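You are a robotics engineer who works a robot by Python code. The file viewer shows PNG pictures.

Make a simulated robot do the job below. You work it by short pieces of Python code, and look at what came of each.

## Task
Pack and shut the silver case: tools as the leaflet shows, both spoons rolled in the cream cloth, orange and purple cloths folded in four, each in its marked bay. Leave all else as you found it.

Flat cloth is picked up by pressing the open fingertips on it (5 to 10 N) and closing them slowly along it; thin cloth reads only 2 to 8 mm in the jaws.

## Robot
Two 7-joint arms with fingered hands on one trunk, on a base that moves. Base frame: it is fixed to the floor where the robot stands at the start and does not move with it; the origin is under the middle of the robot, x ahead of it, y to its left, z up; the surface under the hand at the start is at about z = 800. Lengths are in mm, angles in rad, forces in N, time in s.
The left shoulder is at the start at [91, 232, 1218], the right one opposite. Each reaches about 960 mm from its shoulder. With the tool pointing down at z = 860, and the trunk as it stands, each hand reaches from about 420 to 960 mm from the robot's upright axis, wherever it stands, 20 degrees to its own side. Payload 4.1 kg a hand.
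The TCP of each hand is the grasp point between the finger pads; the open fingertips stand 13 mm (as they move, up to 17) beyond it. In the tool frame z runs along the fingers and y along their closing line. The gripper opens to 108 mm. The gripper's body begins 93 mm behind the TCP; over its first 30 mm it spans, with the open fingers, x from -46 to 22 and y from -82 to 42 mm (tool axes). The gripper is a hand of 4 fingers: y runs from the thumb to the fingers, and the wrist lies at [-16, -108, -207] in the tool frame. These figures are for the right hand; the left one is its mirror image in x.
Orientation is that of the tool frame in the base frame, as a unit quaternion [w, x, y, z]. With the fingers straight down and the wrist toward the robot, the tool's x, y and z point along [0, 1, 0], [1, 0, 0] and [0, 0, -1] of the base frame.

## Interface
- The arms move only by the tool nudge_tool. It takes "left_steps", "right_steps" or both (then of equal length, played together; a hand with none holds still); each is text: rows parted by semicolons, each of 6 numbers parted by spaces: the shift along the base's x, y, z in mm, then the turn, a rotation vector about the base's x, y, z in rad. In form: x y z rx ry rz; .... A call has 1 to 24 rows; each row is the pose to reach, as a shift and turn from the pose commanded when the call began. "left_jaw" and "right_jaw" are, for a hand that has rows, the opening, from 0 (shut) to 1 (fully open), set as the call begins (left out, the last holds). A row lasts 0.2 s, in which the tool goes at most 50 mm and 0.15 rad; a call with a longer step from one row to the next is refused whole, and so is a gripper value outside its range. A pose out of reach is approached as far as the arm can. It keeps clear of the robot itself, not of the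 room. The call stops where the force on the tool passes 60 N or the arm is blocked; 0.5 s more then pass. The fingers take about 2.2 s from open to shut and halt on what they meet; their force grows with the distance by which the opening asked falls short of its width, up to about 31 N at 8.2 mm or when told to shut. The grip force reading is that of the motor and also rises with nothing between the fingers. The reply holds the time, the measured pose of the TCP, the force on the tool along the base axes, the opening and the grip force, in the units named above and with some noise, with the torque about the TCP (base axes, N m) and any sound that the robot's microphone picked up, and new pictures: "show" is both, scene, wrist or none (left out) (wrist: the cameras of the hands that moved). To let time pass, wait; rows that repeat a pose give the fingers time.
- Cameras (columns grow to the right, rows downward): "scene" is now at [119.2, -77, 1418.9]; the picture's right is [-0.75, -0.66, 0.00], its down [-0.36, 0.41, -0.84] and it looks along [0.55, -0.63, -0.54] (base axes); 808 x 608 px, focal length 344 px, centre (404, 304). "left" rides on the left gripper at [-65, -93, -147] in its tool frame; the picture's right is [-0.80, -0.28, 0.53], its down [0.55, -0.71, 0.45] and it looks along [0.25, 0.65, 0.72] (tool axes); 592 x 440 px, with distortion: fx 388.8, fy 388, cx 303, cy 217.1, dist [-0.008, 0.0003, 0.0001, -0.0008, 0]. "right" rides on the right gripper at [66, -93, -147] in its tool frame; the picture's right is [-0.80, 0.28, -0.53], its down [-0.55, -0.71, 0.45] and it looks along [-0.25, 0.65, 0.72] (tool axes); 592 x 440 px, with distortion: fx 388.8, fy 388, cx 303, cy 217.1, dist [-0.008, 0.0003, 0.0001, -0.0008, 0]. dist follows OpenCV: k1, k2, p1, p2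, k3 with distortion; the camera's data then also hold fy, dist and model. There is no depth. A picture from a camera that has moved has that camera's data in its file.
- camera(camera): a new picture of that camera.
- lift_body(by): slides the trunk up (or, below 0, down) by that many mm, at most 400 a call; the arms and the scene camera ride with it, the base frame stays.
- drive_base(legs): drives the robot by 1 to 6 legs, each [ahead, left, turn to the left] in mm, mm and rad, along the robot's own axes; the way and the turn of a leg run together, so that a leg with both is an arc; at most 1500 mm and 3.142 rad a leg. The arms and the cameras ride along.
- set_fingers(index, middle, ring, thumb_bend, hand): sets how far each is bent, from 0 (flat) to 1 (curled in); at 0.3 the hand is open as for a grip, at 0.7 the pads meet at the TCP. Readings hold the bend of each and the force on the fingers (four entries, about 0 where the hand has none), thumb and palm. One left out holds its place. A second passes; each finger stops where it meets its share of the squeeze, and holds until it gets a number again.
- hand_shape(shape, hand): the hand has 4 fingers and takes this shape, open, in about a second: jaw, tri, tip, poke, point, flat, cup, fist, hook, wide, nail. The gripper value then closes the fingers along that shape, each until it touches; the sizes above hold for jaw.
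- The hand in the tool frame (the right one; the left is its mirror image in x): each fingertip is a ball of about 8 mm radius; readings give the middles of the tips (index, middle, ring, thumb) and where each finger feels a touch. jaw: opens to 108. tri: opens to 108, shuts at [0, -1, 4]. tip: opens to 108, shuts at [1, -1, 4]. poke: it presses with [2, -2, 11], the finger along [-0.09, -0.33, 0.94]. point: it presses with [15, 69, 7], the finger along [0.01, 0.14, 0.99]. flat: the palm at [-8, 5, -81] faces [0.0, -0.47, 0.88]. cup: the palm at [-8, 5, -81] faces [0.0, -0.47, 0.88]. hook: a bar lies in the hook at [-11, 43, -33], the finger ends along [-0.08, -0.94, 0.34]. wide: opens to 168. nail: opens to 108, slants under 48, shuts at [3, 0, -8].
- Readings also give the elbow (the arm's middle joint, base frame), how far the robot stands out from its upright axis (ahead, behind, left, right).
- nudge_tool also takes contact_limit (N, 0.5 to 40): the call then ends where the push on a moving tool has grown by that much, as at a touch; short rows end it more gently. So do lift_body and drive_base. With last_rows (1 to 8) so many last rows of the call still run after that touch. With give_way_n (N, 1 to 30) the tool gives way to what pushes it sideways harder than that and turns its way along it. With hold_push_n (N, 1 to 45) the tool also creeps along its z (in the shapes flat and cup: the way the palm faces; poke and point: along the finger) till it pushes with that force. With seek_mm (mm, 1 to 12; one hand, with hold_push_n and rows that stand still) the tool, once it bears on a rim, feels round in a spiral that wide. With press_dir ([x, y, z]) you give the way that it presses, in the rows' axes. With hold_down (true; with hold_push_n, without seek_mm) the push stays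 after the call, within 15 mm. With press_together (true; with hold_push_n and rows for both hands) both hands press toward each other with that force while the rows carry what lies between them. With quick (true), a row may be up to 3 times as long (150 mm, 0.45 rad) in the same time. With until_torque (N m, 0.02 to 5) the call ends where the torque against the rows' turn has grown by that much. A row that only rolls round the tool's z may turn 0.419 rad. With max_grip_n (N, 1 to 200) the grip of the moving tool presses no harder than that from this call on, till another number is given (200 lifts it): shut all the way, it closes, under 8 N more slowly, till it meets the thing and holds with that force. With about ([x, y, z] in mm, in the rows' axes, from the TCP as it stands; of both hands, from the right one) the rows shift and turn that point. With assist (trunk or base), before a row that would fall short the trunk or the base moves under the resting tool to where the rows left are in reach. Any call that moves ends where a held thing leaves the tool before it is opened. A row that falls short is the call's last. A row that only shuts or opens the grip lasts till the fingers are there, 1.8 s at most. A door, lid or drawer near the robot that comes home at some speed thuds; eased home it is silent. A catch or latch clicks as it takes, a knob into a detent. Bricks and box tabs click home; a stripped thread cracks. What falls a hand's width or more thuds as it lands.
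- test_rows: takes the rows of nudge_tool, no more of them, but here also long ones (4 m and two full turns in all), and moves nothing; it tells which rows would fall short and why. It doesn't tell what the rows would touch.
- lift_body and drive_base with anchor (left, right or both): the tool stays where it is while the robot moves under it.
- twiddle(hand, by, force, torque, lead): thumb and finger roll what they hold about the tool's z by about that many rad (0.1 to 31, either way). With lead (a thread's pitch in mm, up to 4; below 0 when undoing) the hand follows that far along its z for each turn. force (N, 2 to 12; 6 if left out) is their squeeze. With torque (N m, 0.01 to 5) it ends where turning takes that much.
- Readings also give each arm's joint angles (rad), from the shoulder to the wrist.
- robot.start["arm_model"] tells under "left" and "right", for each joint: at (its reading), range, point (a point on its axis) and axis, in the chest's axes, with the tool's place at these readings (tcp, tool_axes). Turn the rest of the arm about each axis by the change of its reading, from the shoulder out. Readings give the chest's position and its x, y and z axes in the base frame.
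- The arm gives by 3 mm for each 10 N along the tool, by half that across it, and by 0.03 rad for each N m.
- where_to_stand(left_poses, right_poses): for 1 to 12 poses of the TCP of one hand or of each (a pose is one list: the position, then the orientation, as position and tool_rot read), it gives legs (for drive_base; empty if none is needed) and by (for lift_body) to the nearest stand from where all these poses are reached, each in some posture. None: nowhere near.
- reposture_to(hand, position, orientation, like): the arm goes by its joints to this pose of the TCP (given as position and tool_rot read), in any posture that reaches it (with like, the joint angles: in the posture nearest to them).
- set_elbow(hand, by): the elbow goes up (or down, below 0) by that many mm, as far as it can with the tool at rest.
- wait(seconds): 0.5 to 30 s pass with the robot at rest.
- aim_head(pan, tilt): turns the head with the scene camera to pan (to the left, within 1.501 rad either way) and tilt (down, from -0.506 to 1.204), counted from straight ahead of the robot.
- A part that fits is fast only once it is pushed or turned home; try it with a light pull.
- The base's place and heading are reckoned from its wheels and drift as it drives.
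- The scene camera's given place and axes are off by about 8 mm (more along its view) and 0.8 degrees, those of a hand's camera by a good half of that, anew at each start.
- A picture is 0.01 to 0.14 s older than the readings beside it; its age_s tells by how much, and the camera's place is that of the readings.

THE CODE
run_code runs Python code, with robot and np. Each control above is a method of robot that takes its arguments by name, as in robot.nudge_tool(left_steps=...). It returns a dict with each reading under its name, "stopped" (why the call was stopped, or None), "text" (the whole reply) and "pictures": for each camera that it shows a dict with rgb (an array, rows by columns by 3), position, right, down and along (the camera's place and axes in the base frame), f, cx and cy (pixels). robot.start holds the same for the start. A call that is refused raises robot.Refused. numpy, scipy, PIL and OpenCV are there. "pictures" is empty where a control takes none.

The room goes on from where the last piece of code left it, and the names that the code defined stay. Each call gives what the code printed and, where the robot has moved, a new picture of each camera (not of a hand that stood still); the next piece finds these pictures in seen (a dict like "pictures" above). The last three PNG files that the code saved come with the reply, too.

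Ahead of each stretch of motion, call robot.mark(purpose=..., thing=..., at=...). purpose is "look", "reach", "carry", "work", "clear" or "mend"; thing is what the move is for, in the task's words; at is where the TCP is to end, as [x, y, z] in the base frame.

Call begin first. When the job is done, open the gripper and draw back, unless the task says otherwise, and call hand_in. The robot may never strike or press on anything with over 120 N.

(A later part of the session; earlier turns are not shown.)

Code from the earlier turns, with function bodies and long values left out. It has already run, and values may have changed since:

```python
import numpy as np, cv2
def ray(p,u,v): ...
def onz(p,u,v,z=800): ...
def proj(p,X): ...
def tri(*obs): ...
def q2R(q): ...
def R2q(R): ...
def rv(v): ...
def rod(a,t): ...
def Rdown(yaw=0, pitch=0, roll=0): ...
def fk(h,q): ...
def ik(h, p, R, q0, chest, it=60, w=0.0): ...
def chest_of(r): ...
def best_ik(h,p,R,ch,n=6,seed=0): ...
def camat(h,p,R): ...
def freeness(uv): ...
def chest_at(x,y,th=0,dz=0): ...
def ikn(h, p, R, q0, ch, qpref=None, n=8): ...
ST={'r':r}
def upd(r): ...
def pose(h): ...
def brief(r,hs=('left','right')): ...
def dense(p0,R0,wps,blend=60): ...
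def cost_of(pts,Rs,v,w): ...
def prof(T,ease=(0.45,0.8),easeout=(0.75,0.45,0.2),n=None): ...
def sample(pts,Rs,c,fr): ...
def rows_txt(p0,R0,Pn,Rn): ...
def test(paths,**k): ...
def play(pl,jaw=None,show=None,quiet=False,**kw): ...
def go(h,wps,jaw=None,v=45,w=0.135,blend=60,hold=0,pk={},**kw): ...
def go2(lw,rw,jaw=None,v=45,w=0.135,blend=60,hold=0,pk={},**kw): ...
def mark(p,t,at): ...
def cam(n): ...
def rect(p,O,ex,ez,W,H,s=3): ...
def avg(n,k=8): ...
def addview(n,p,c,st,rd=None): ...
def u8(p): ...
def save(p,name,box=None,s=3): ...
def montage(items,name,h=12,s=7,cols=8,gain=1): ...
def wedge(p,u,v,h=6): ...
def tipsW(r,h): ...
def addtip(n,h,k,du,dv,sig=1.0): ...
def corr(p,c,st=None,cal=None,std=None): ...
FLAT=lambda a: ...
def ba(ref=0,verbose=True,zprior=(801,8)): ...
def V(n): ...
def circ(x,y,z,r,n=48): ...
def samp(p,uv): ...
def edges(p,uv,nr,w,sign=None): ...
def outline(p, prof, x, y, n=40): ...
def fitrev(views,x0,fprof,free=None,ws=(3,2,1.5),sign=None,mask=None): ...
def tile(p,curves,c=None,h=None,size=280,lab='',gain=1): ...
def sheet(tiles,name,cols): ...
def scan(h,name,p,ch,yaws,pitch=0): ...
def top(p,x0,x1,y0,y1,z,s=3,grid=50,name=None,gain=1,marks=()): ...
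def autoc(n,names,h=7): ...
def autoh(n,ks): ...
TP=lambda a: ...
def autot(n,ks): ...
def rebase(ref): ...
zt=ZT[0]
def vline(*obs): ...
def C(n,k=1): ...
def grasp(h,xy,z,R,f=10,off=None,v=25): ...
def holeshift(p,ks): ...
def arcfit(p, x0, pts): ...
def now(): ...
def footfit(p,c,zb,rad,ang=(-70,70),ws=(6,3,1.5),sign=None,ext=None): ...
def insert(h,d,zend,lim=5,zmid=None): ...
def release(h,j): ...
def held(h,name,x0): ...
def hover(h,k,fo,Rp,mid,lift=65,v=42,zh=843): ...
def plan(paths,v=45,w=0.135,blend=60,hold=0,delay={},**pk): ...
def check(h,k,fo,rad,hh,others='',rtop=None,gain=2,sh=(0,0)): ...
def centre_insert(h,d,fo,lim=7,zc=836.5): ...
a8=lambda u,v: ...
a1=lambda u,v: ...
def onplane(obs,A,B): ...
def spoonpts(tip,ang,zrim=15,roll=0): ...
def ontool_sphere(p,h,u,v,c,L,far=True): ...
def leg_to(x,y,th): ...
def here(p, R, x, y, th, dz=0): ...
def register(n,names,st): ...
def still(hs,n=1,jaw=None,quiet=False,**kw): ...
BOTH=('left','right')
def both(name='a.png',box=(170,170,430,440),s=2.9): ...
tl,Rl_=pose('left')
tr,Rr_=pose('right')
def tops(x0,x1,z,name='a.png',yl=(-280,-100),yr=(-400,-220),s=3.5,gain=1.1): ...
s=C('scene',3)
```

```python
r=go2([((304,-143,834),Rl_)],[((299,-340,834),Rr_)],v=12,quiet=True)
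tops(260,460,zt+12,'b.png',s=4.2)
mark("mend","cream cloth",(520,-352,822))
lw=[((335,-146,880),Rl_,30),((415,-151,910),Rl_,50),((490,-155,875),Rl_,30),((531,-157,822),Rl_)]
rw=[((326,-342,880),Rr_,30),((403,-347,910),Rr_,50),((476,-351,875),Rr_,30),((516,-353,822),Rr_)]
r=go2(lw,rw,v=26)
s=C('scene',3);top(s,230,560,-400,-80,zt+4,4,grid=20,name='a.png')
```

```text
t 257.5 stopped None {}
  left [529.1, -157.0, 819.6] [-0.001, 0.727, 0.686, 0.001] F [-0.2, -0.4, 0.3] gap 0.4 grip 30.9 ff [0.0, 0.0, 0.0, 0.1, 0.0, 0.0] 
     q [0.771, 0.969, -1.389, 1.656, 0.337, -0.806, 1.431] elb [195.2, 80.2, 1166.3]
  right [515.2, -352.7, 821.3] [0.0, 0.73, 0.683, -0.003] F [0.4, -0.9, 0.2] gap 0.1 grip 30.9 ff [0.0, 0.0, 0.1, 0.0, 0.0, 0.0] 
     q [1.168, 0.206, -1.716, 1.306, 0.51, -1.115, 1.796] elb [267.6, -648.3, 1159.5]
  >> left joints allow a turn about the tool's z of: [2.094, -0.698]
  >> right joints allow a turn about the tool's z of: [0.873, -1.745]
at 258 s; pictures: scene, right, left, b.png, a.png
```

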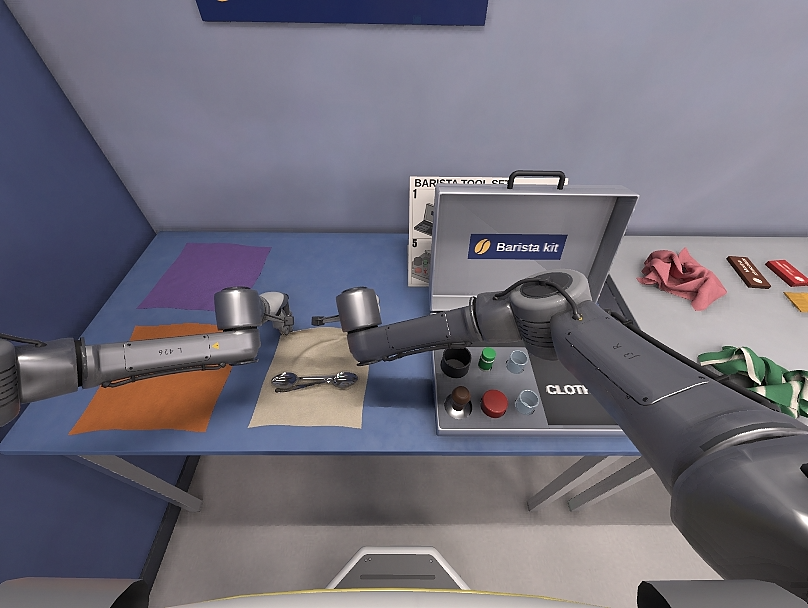

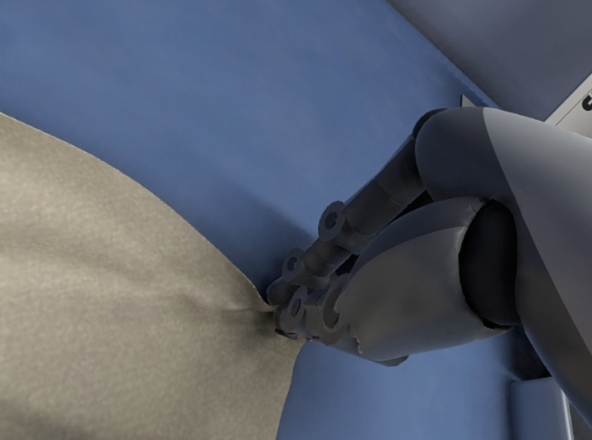

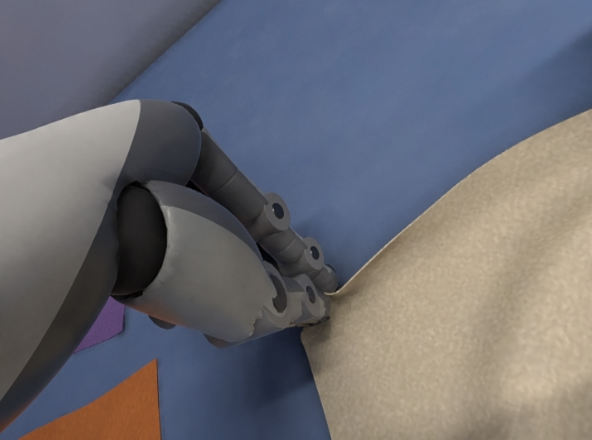

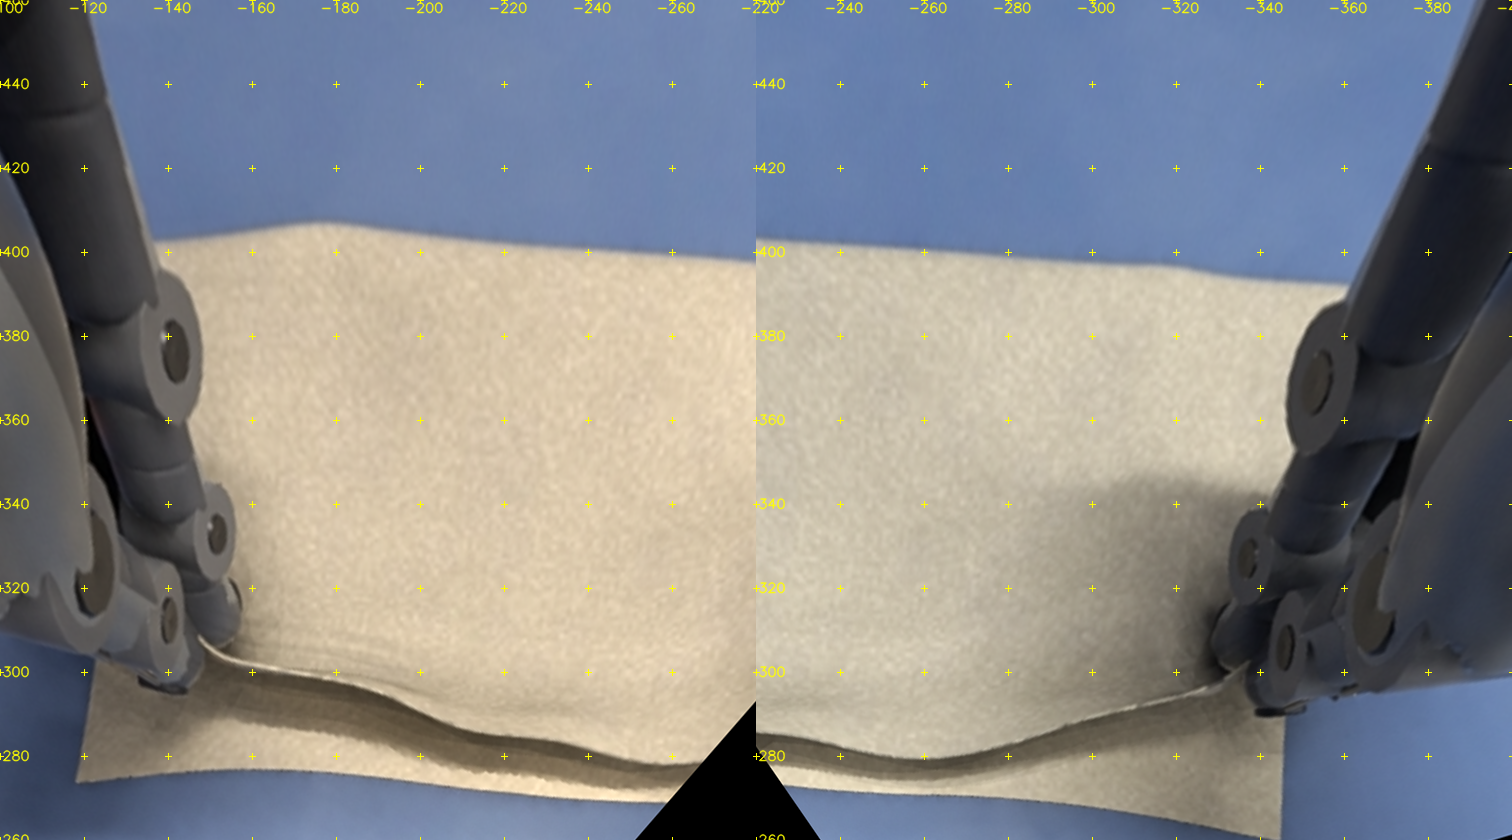

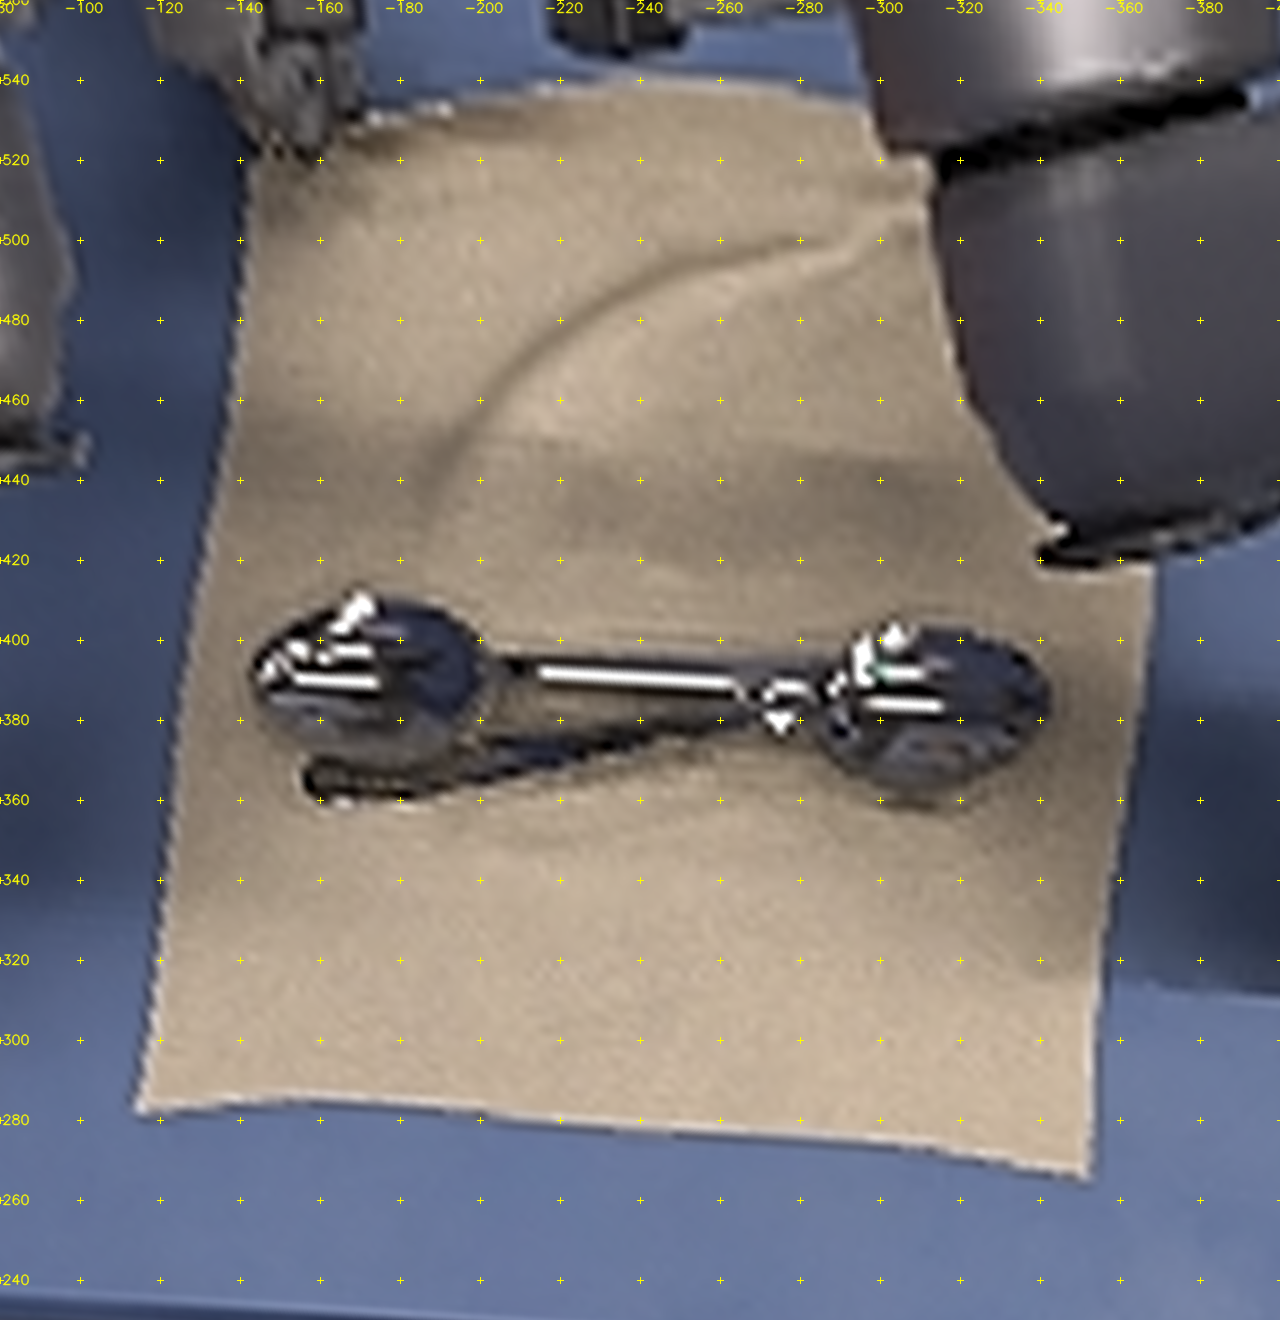

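```python
mark("mend","spoons in the cream cloth",(398,-347,962))
lw=[((495,-155,885),Rl_,40),((440,-152,928),Rl_,20),((404,-150,952),Rl_)]
rw=[((483,-351,885),Rr_,40),((432,-349,930),Rr_,20),((396,-347,962),Rr_)]
r=go2(lw,rw,v=24)
s=C('scene',3);top(s,230,560,-400,-80,zt+4,4,grid=20,name='a.png')
```

```text
t 260.3 stopped None {}
  left [407.0, -149.6, 954.2] [0.0, 0.727, 0.687, -0.004] F [-0.8, -1.1, 0.4] gap 0.4 grip 30.8 ff [0.1, 0.0, 0.1, 0.0, 0.0, 0.1] 
     q [0.782, 1.321, -1.368, 2.29, 0.351, -1.073, 1.555] elb [136.8, 156.4, 1257.9]
  right [397.9, -347.9, 963.1] [-0.002, 0.73, 0.684, -0.004] F [-2.5, -2.6, 2.5] gap 0.1 grip 31.1 ff [0.0, 0.1, 0.0, 0.1, 0.0, 0.0] 
     q [1.292, 0.368, -1.609, 1.96, 0.595, -1.574, 1.969] elb [288.1, -695.6, 1223.5]
  >> left joints allow a turn about the tool's z of: [0.873, -0.873]
  >> right joints allow a turn about the tool's z of: [1.222, -1.571]
at 261 s; pictures: scene, right, left, a.png
```

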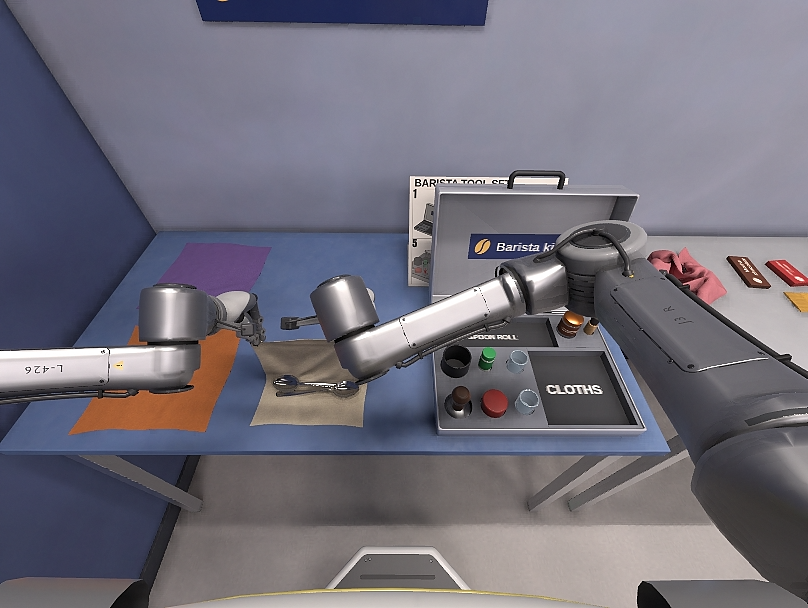

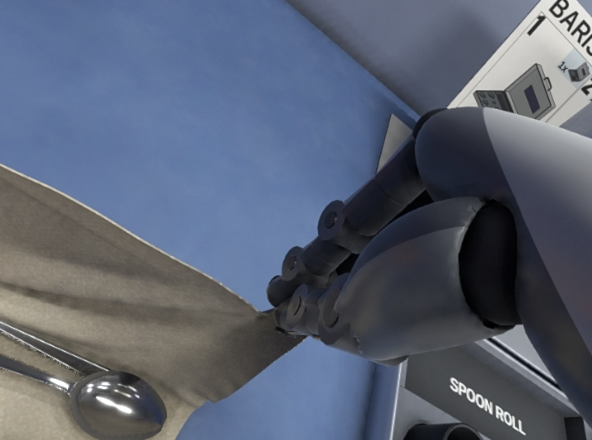

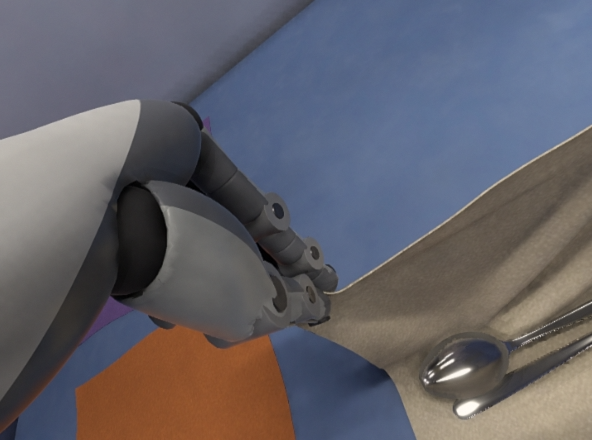

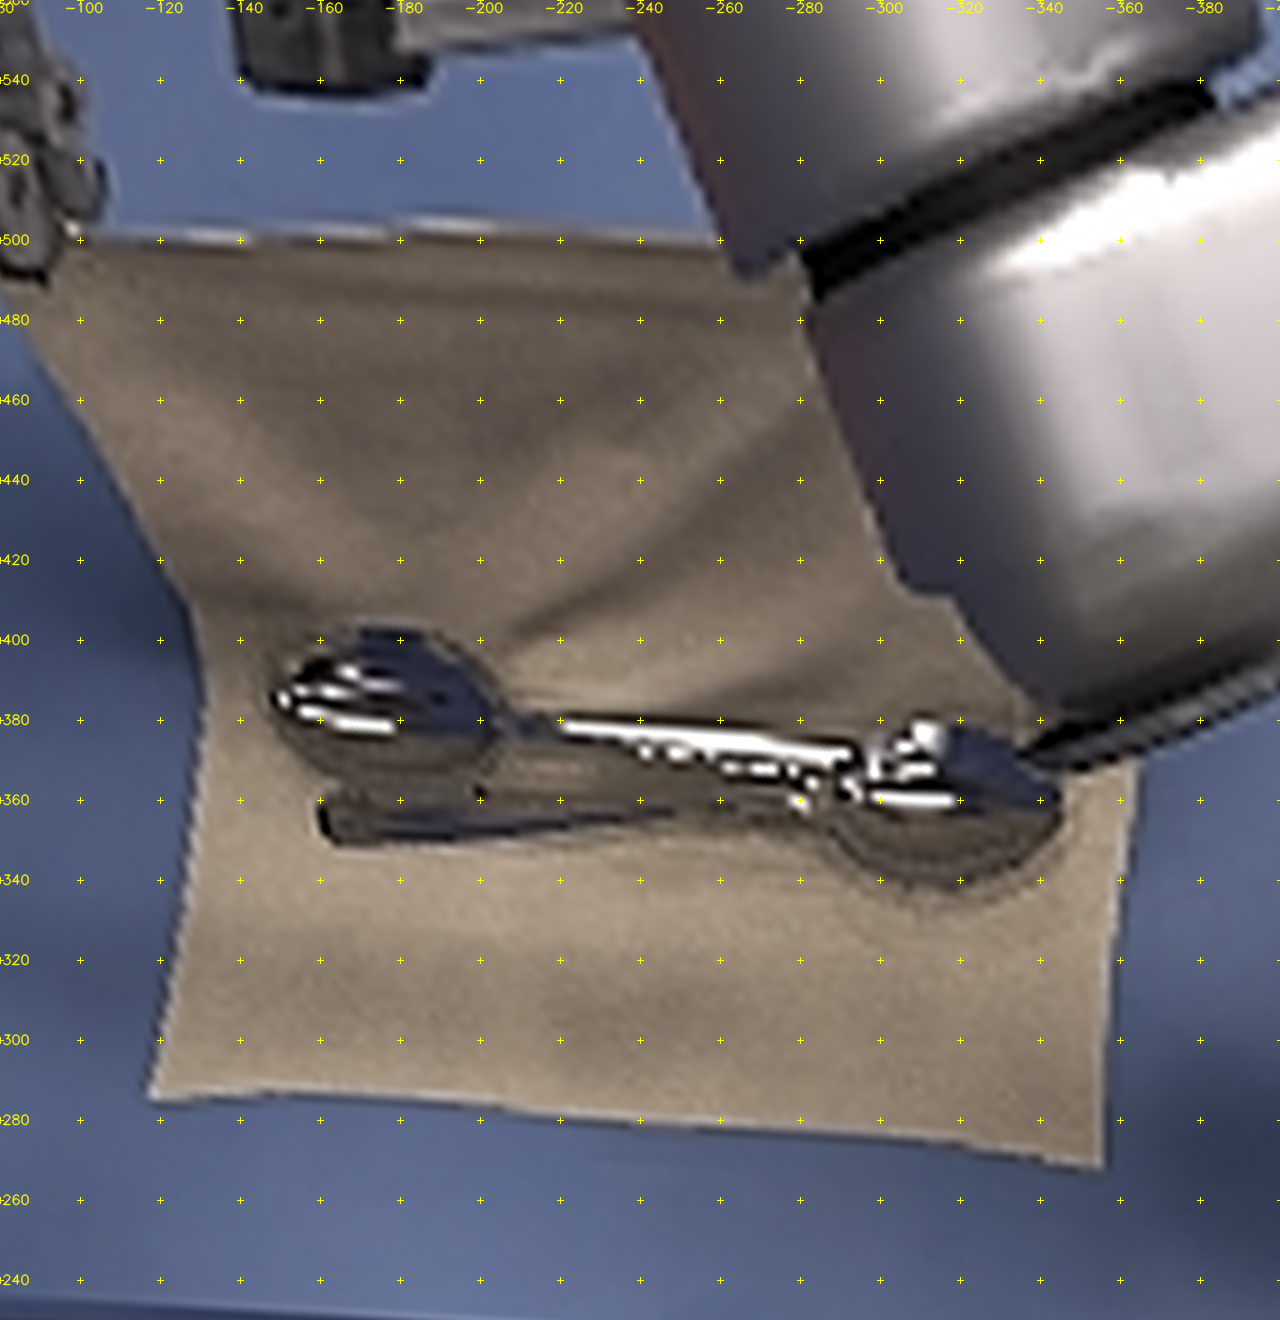

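```python
import inspect
print(pose('left'),pose('right'))
both()
```

```text
(array([ 407. , -149.6,  954.2]), array([[ 0.06,  1.  , -0.01],
       [ 1.  , -0.06, -0.01],
       [-0.01, -0.01, -1.  ]])) (array([ 397.9, -347.9,  963.1]), array([[ 0.06,  1.  , -0.01],
       [ 1.  , -0.07, -0.  ],
       [-0.  , -0.01, -1.  ]]))
at 262 s; pictures: a.png
```

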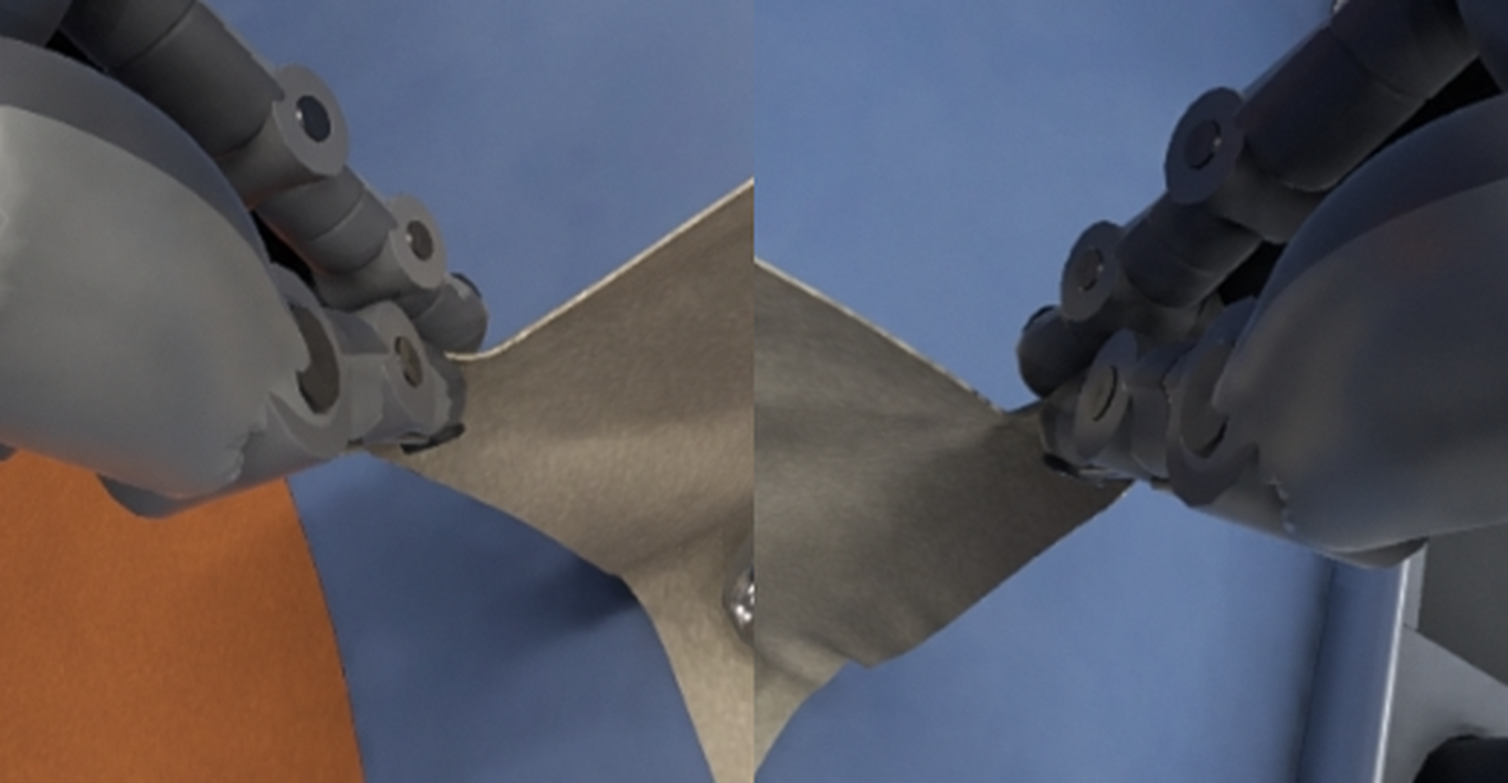

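```python
p=C('scene',4)
save(p,'a.png',None,1.8)
top(p,220,600,-420,-60,806,3,grid=20,name='b.png')
save(np.hstack([cam('left')['rgb'],cam('right')['rgb']]),'c.png',None,1.4)
print(ST['r']['text'])
```

```text
time: 260.3
left_position: [407.0, -149.6, 954.2]
left_tool_rot: [0.0, 0.727, 0.687, -0.004]
left_wrist_force: [-0.8, -1.1, 0.4]
left_wrist_torque: [0.0, -0.01, 0.0]
left_finger_gap: 0.4
left_grip_force: 30.8
left_shape: tri
left_bend: [0.7, 0.72, 1.0, 0.7]
left_finger forces: [0.1, 0.0, 0.1, 0.0, 0.0, 0.1]
left_fingertips: [[-9.9, 1.7, 4.1], [10.0, -1.5, 3.1], [27.6, -4.6, -69.7], [-0.9, -7.3, 4.3]]
left_joint angles: [0.782, 1.321, -1.368, 2.29, 0.351, -1.073, 1.555]
left_elbow: [136.8, 156.4, 1257.9]
right_position: [397.9, -347.9, 963.1]
right_tool_rot: [-0.002, 0.73, 0.684, -0.004]
right_wrist_force: [-2.5, -2.6, 2.5]
right_wrist_torque: [-0.04, 0.0, 0.04]
right_finger_gap: 0.1
right_grip_force: 31.1
right_shape: tri
right_bend: [0.7, 0.72, 1.0, 0.7]
right_finger forces: [0.0, 0.1, 0.0, 0.1, 0.0, 0.0]
right_fingertips: [[9.7, 1.0, 4.3], [-9.8, -0.3, 4.2], [-26.9, -5.0, -71.3], [0.7, -5.1, 3.7]]
right_joint angles: [1.292, 0.368, -1.609, 1.96, 0.595, -1.574, 1.969]
right_elbow: [288.1, -695.6, 1223.5]
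left joints allow a turn about the tool's z of: [0.873, -0.873]
right joints allow a turn about the tool's z of: [1.222, -1.571]
trunk travel left (down, up): [-820.0, 120.0]
robot x, y, heading: [-149.7, -403.0, -0.072]
stands out: [590.0, 289.0, 656.0, 332.0]
chest position: [-146.1, -402.4, 1312.8]
chest axes: [[0.9976, -0.0685, -0.0038], [0.0685, 0.9976, -0.0017], [0.0039, 0.0014, 1.0]]
head pan, tilt: [0.002, 0.852]
at 262 s; pictures: a.png, b.png, c.png
```

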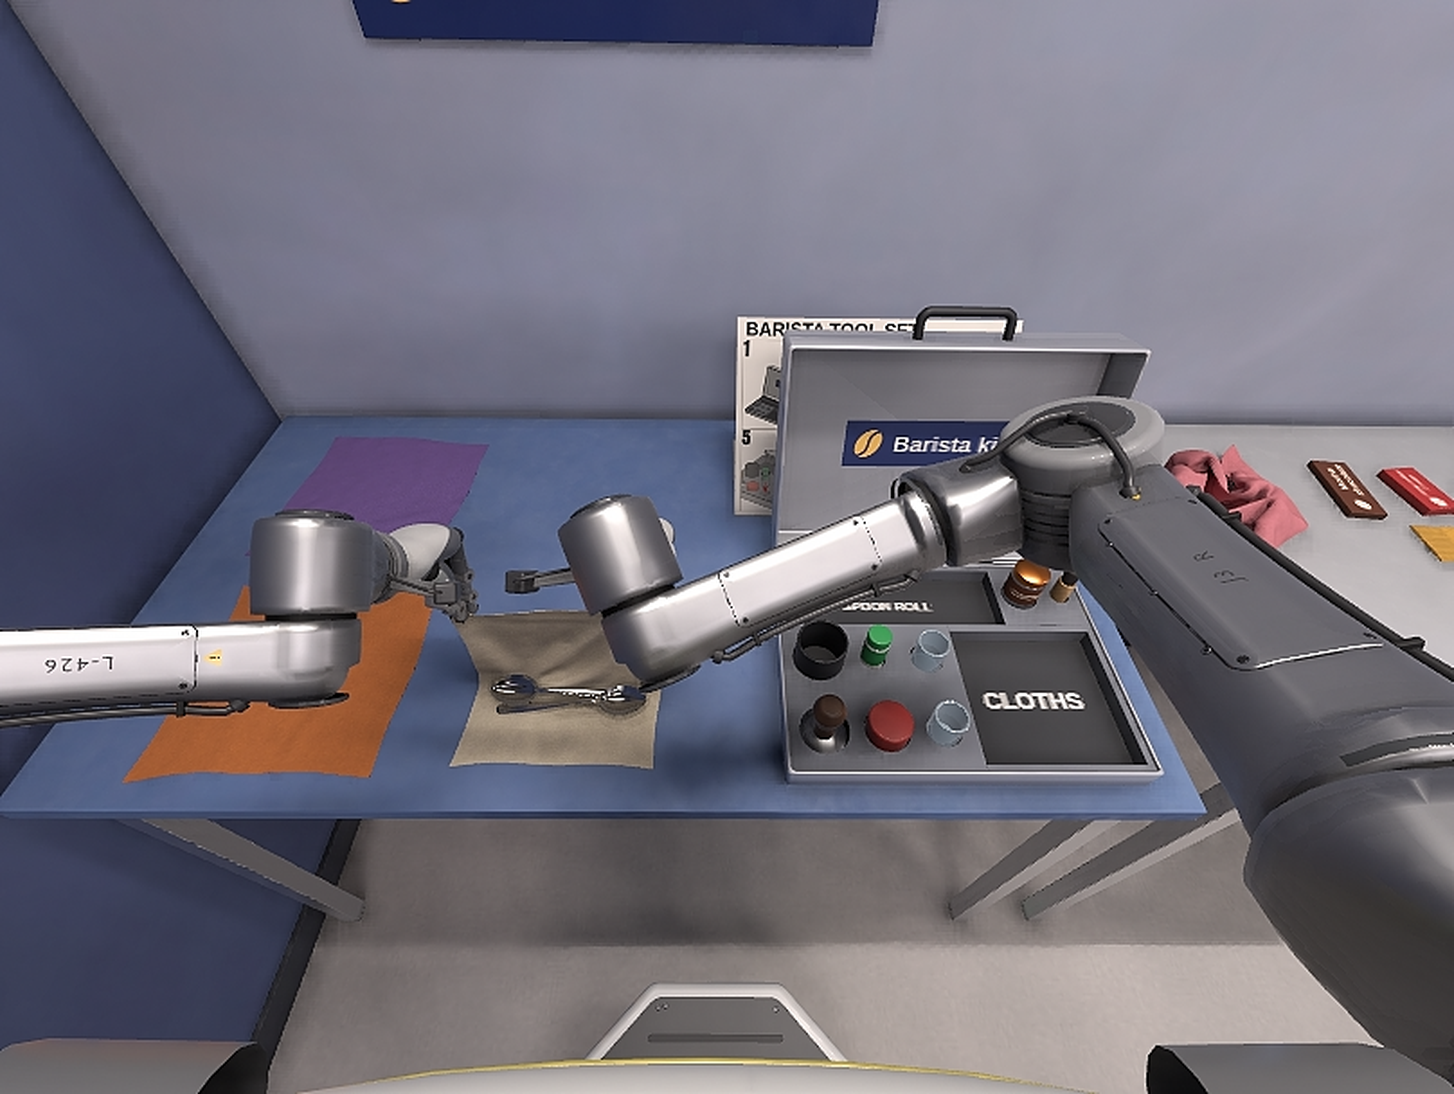

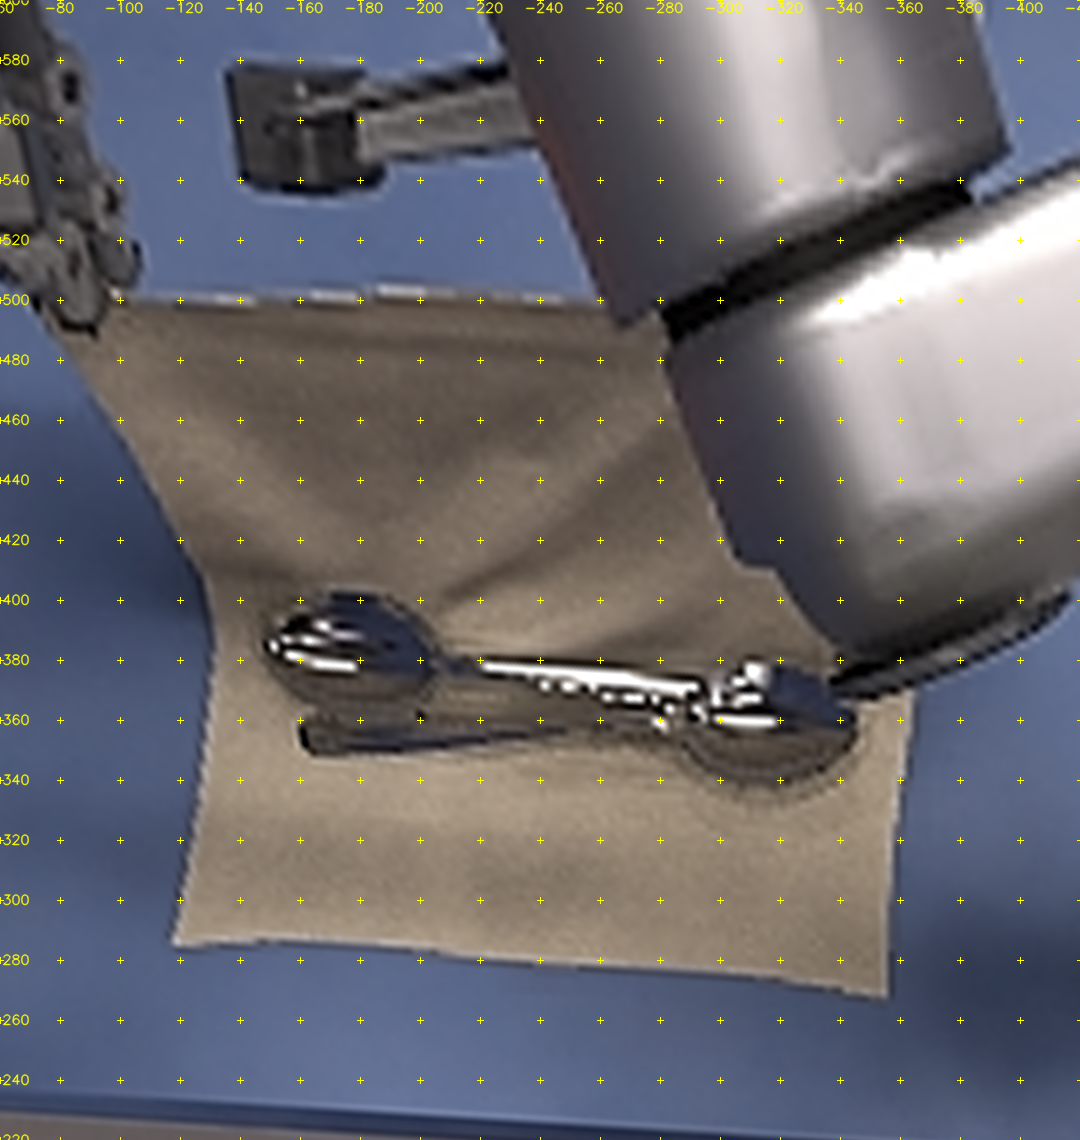

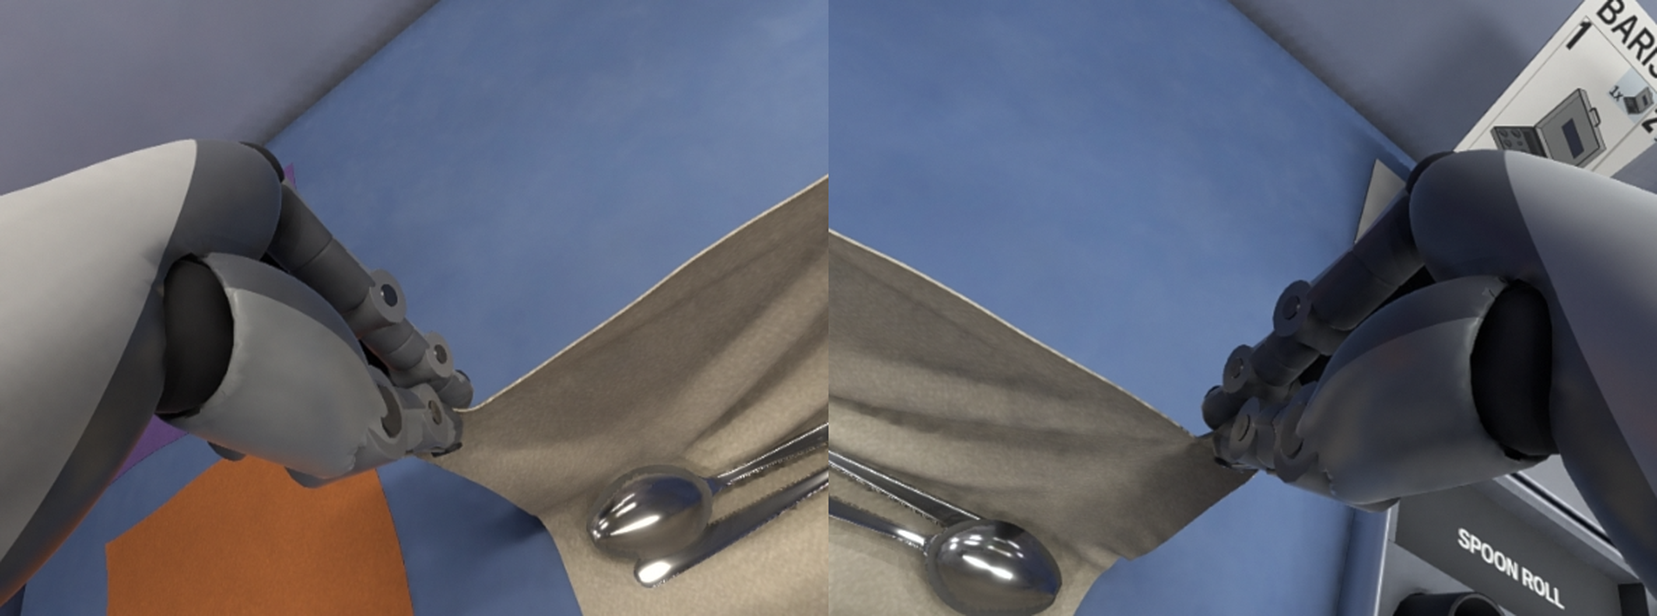

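```python
Rl_=Rdown(-0.06,-0.005);Rr_=Rdown(-0.06,-0.005)
lw=[(np.array([460,-152,935.]),Rl_),(np.array([510,-155,880.]),Rl_),(np.array([533,-156,824.]),Rl_)]
rw=[(np.array([448,-351,942.]),Rr_),(np.array([497,-353,884.]),Rr_),(np.array([517,-354,824.]),Rr_)]
lw2=[(np.array([533,-156,860.]),Rl_),(np.array([305,-140,860.]),Rl_),(np.array([305,-140,814.]),Rl_)]
rw2=[(np.array([517,-354,860.]),Rr_),(np.array([290,-336,860.]),Rr_),(np.array([290,-336,814.]),Rr_)]
t=test({'left':lw+lw2,'right':rw+rw2})
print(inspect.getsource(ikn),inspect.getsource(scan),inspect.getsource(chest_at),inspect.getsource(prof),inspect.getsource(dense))
```

```text
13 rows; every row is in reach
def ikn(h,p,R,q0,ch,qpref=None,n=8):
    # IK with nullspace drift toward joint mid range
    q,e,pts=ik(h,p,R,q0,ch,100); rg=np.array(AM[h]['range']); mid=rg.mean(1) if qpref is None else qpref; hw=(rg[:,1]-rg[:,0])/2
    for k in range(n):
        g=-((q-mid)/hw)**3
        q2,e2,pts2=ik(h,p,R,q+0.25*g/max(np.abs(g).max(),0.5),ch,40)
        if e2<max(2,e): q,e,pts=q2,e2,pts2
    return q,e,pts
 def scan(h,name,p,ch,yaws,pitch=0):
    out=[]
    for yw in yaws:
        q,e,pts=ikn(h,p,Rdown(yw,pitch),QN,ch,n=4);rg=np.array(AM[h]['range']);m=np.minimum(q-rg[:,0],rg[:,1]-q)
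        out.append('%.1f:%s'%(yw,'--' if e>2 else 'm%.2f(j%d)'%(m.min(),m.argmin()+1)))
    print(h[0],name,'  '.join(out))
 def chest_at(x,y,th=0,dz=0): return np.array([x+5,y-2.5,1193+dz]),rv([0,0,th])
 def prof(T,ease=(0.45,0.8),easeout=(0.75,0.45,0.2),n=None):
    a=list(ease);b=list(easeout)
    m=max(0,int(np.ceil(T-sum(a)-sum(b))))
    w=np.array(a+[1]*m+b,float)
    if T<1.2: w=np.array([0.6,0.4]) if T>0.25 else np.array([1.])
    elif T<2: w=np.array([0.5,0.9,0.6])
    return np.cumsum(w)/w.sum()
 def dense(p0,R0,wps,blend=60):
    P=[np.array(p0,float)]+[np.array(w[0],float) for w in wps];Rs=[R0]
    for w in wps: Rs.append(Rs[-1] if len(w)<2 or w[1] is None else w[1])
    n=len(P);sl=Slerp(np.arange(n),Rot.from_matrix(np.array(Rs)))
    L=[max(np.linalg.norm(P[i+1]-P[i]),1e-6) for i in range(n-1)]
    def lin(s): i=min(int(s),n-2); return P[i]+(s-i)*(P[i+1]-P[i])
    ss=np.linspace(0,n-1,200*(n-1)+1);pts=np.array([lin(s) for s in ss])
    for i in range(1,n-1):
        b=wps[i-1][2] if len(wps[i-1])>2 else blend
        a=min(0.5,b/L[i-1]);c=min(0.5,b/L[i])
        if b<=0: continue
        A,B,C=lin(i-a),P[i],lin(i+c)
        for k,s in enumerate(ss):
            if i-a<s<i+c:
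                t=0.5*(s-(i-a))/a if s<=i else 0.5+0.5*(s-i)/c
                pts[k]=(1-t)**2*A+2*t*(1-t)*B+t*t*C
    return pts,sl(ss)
at 262 s; pictures: scene
```

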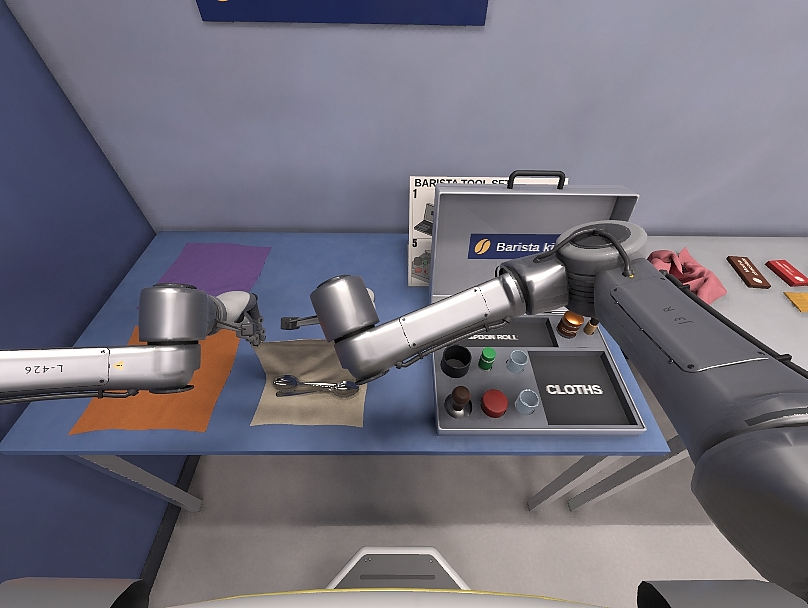

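```python
mark('work','cream cloth: lay the long side flat',(533,-156,824))
r=go2(lw,rw,v=35)
p=C('scene',3)
top(p,220,600,-420,-60,806,2.5,grid=20,name='b.png')
save(np.hstack([cam('left')['rgb'],cam('right')['rgb']]),'c.png',None,1.4)
```

```text
t 264.6 stopped None {}
  left [530.4, -156.1, 824.5] [-0.002, 0.727, 0.687, 0.0] F [-0.2, -1.1, -0.7] gap 0.4 grip 30.7 ff [0.0, 0.0, 0.1, 0.0, 0.0, 0.0] 
     q [0.777, 0.974, -1.384, 1.662, 0.351, -0.81, 1.421] elb [193.9, 80.6, 1167.5]
  right [516.6, -354.8, 823.8] [-0.003, 0.73, 0.684, 0.0] F [-1.1, 0.2, 0.4] gap 0.1 grip 31.2 ff [0.1, 0.1, 0.0, 0.0, 0.1, 0.1] 
     q [1.162, 0.209, -1.705, 1.307, 0.506, -1.112, 1.791] elb [270.3, -653.9, 1158.4]
  >> left joints allow a turn about the tool's z of: [2.094, -0.698]
  >> right joints allow a turn about the tool's z of: [0.873, -1.745]
at 265 s; pictures: scene, right, left, b.png, c.png
```

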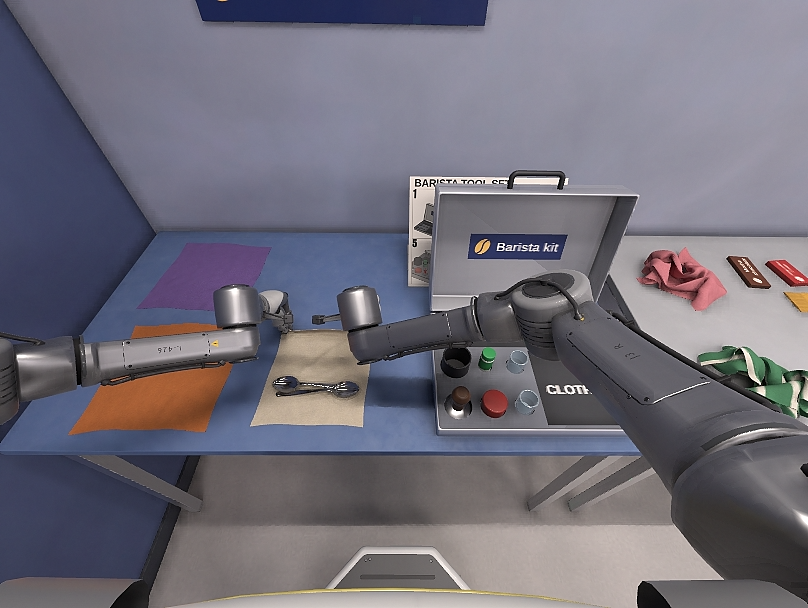

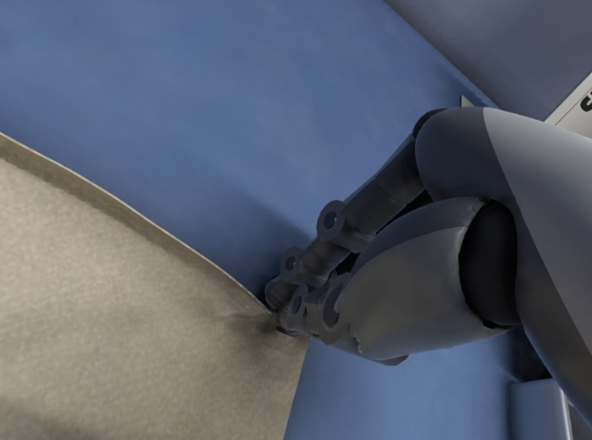

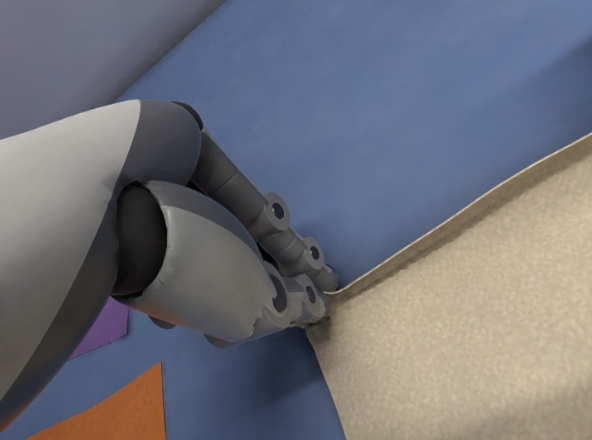

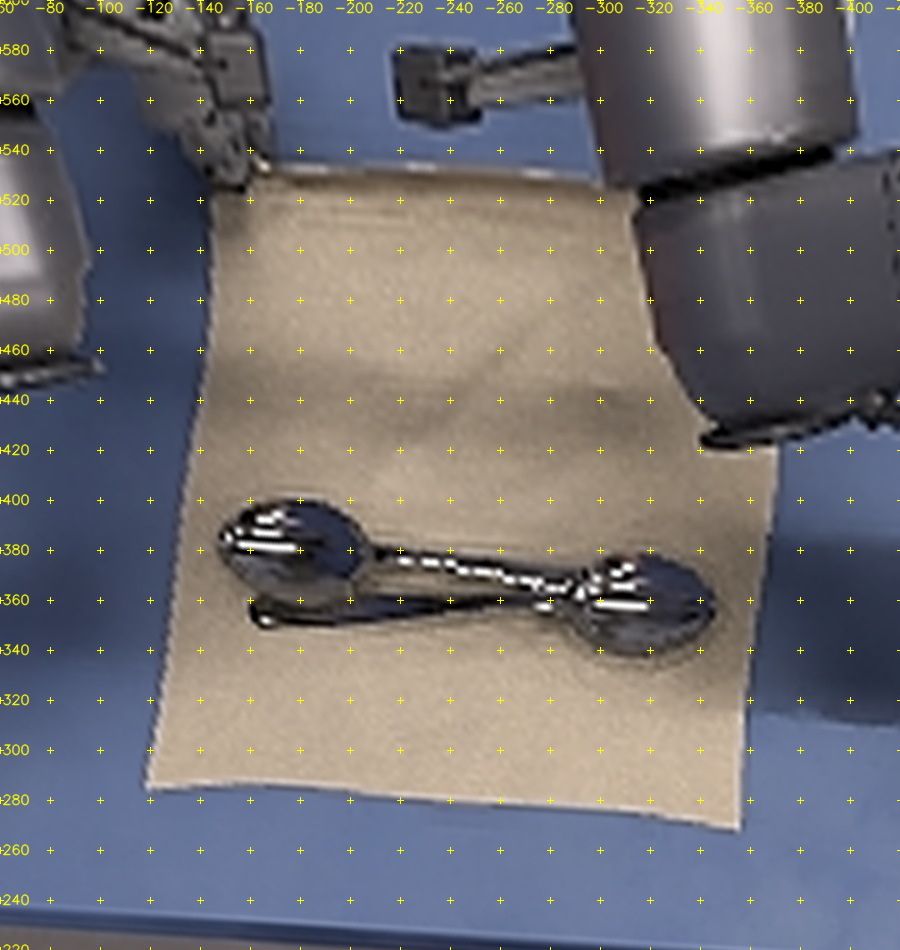

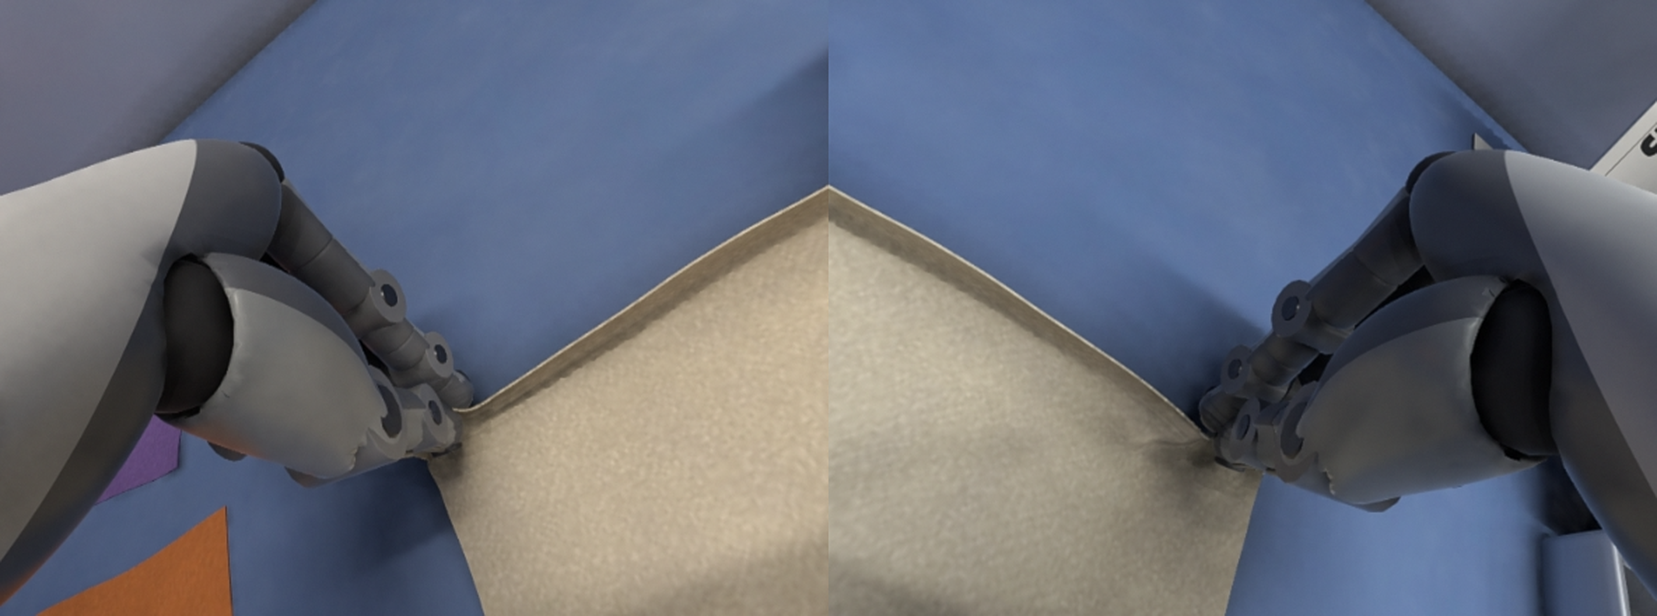

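```python
mark('clear','cream cloth',(520,-156,860))
still(BOTH,1,jaw=0.22,quiet=True)
Rl_=Rdown(-0.07,-0.005);Rr_=Rdown(-0.07,-0.005)
mark('reach','near edge of the cream cloth',(303,-142,826))
lw=[(np.array([528,-156,862.]),Rl_,30),(np.array([303,-142,866.]),Rl_,35),(np.array([303,-142,828.]),Rl_)]
rw=[(np.array([514,-354,862.]),Rr_,30),(np.array([289,-336,866.]),Rr_,35),(np.array([289,-336,828.]),Rr_)]
r=go2(lw,rw)
for h in BOTH: print(r[h+'_fingertips'])
tops(240,420,803,'a.png',yl=(-250,-90),yr=(-390,-230),s=4)
both('b.png')
```

```text
t 268.3 stopped None {}
  left [304.0, -139.5, 828.5] [-0.002, 0.731, 0.682, -0.001] F [0.2, -1.4, 0.8] gap 25.1 grip 0.2 ff [0.1, 0.0, 0.1, 0.0, 0.0, 0.1] 
     q [0.415, 1.225, -1.419, 2.208, -0.12, -1.03, 1.693] elb [73.0, 159.9, 1178.5]
  right [289.5, -336.4, 829.5] [-0.002, 0.73, 0.683, -0.002] F [-0.9, 0.7, 0.1] gap 26.0 grip 0.0 ff [0.1, 0.1, 0.0, 0.0, 0.0, 0.1] 
     q [1.044, 0.227, -1.838, 1.911, 0.307, -1.63, 2.143] elb [242.4, -671.2, 1115.2]
  >> left joints allow a turn about the tool's z of: [5.934, -0.873]
  >> right joints allow a turn about the tool's z of: [1.047, -4.363]
[[-9.1, 20.0, 3.9], [9.7, 20.2, 4.7], [26.9, -8.2, -60.0], [1.2, -21.3, 3.2]]
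[[9.7, 19.8, 4.3], [-8.5, 19.9, 4.5], [-27.8, -8.4, -60.5], [-1.2, -20.3, 3.0]]
at 268 s; pictures: scene, right, left, a.png, b.png
```

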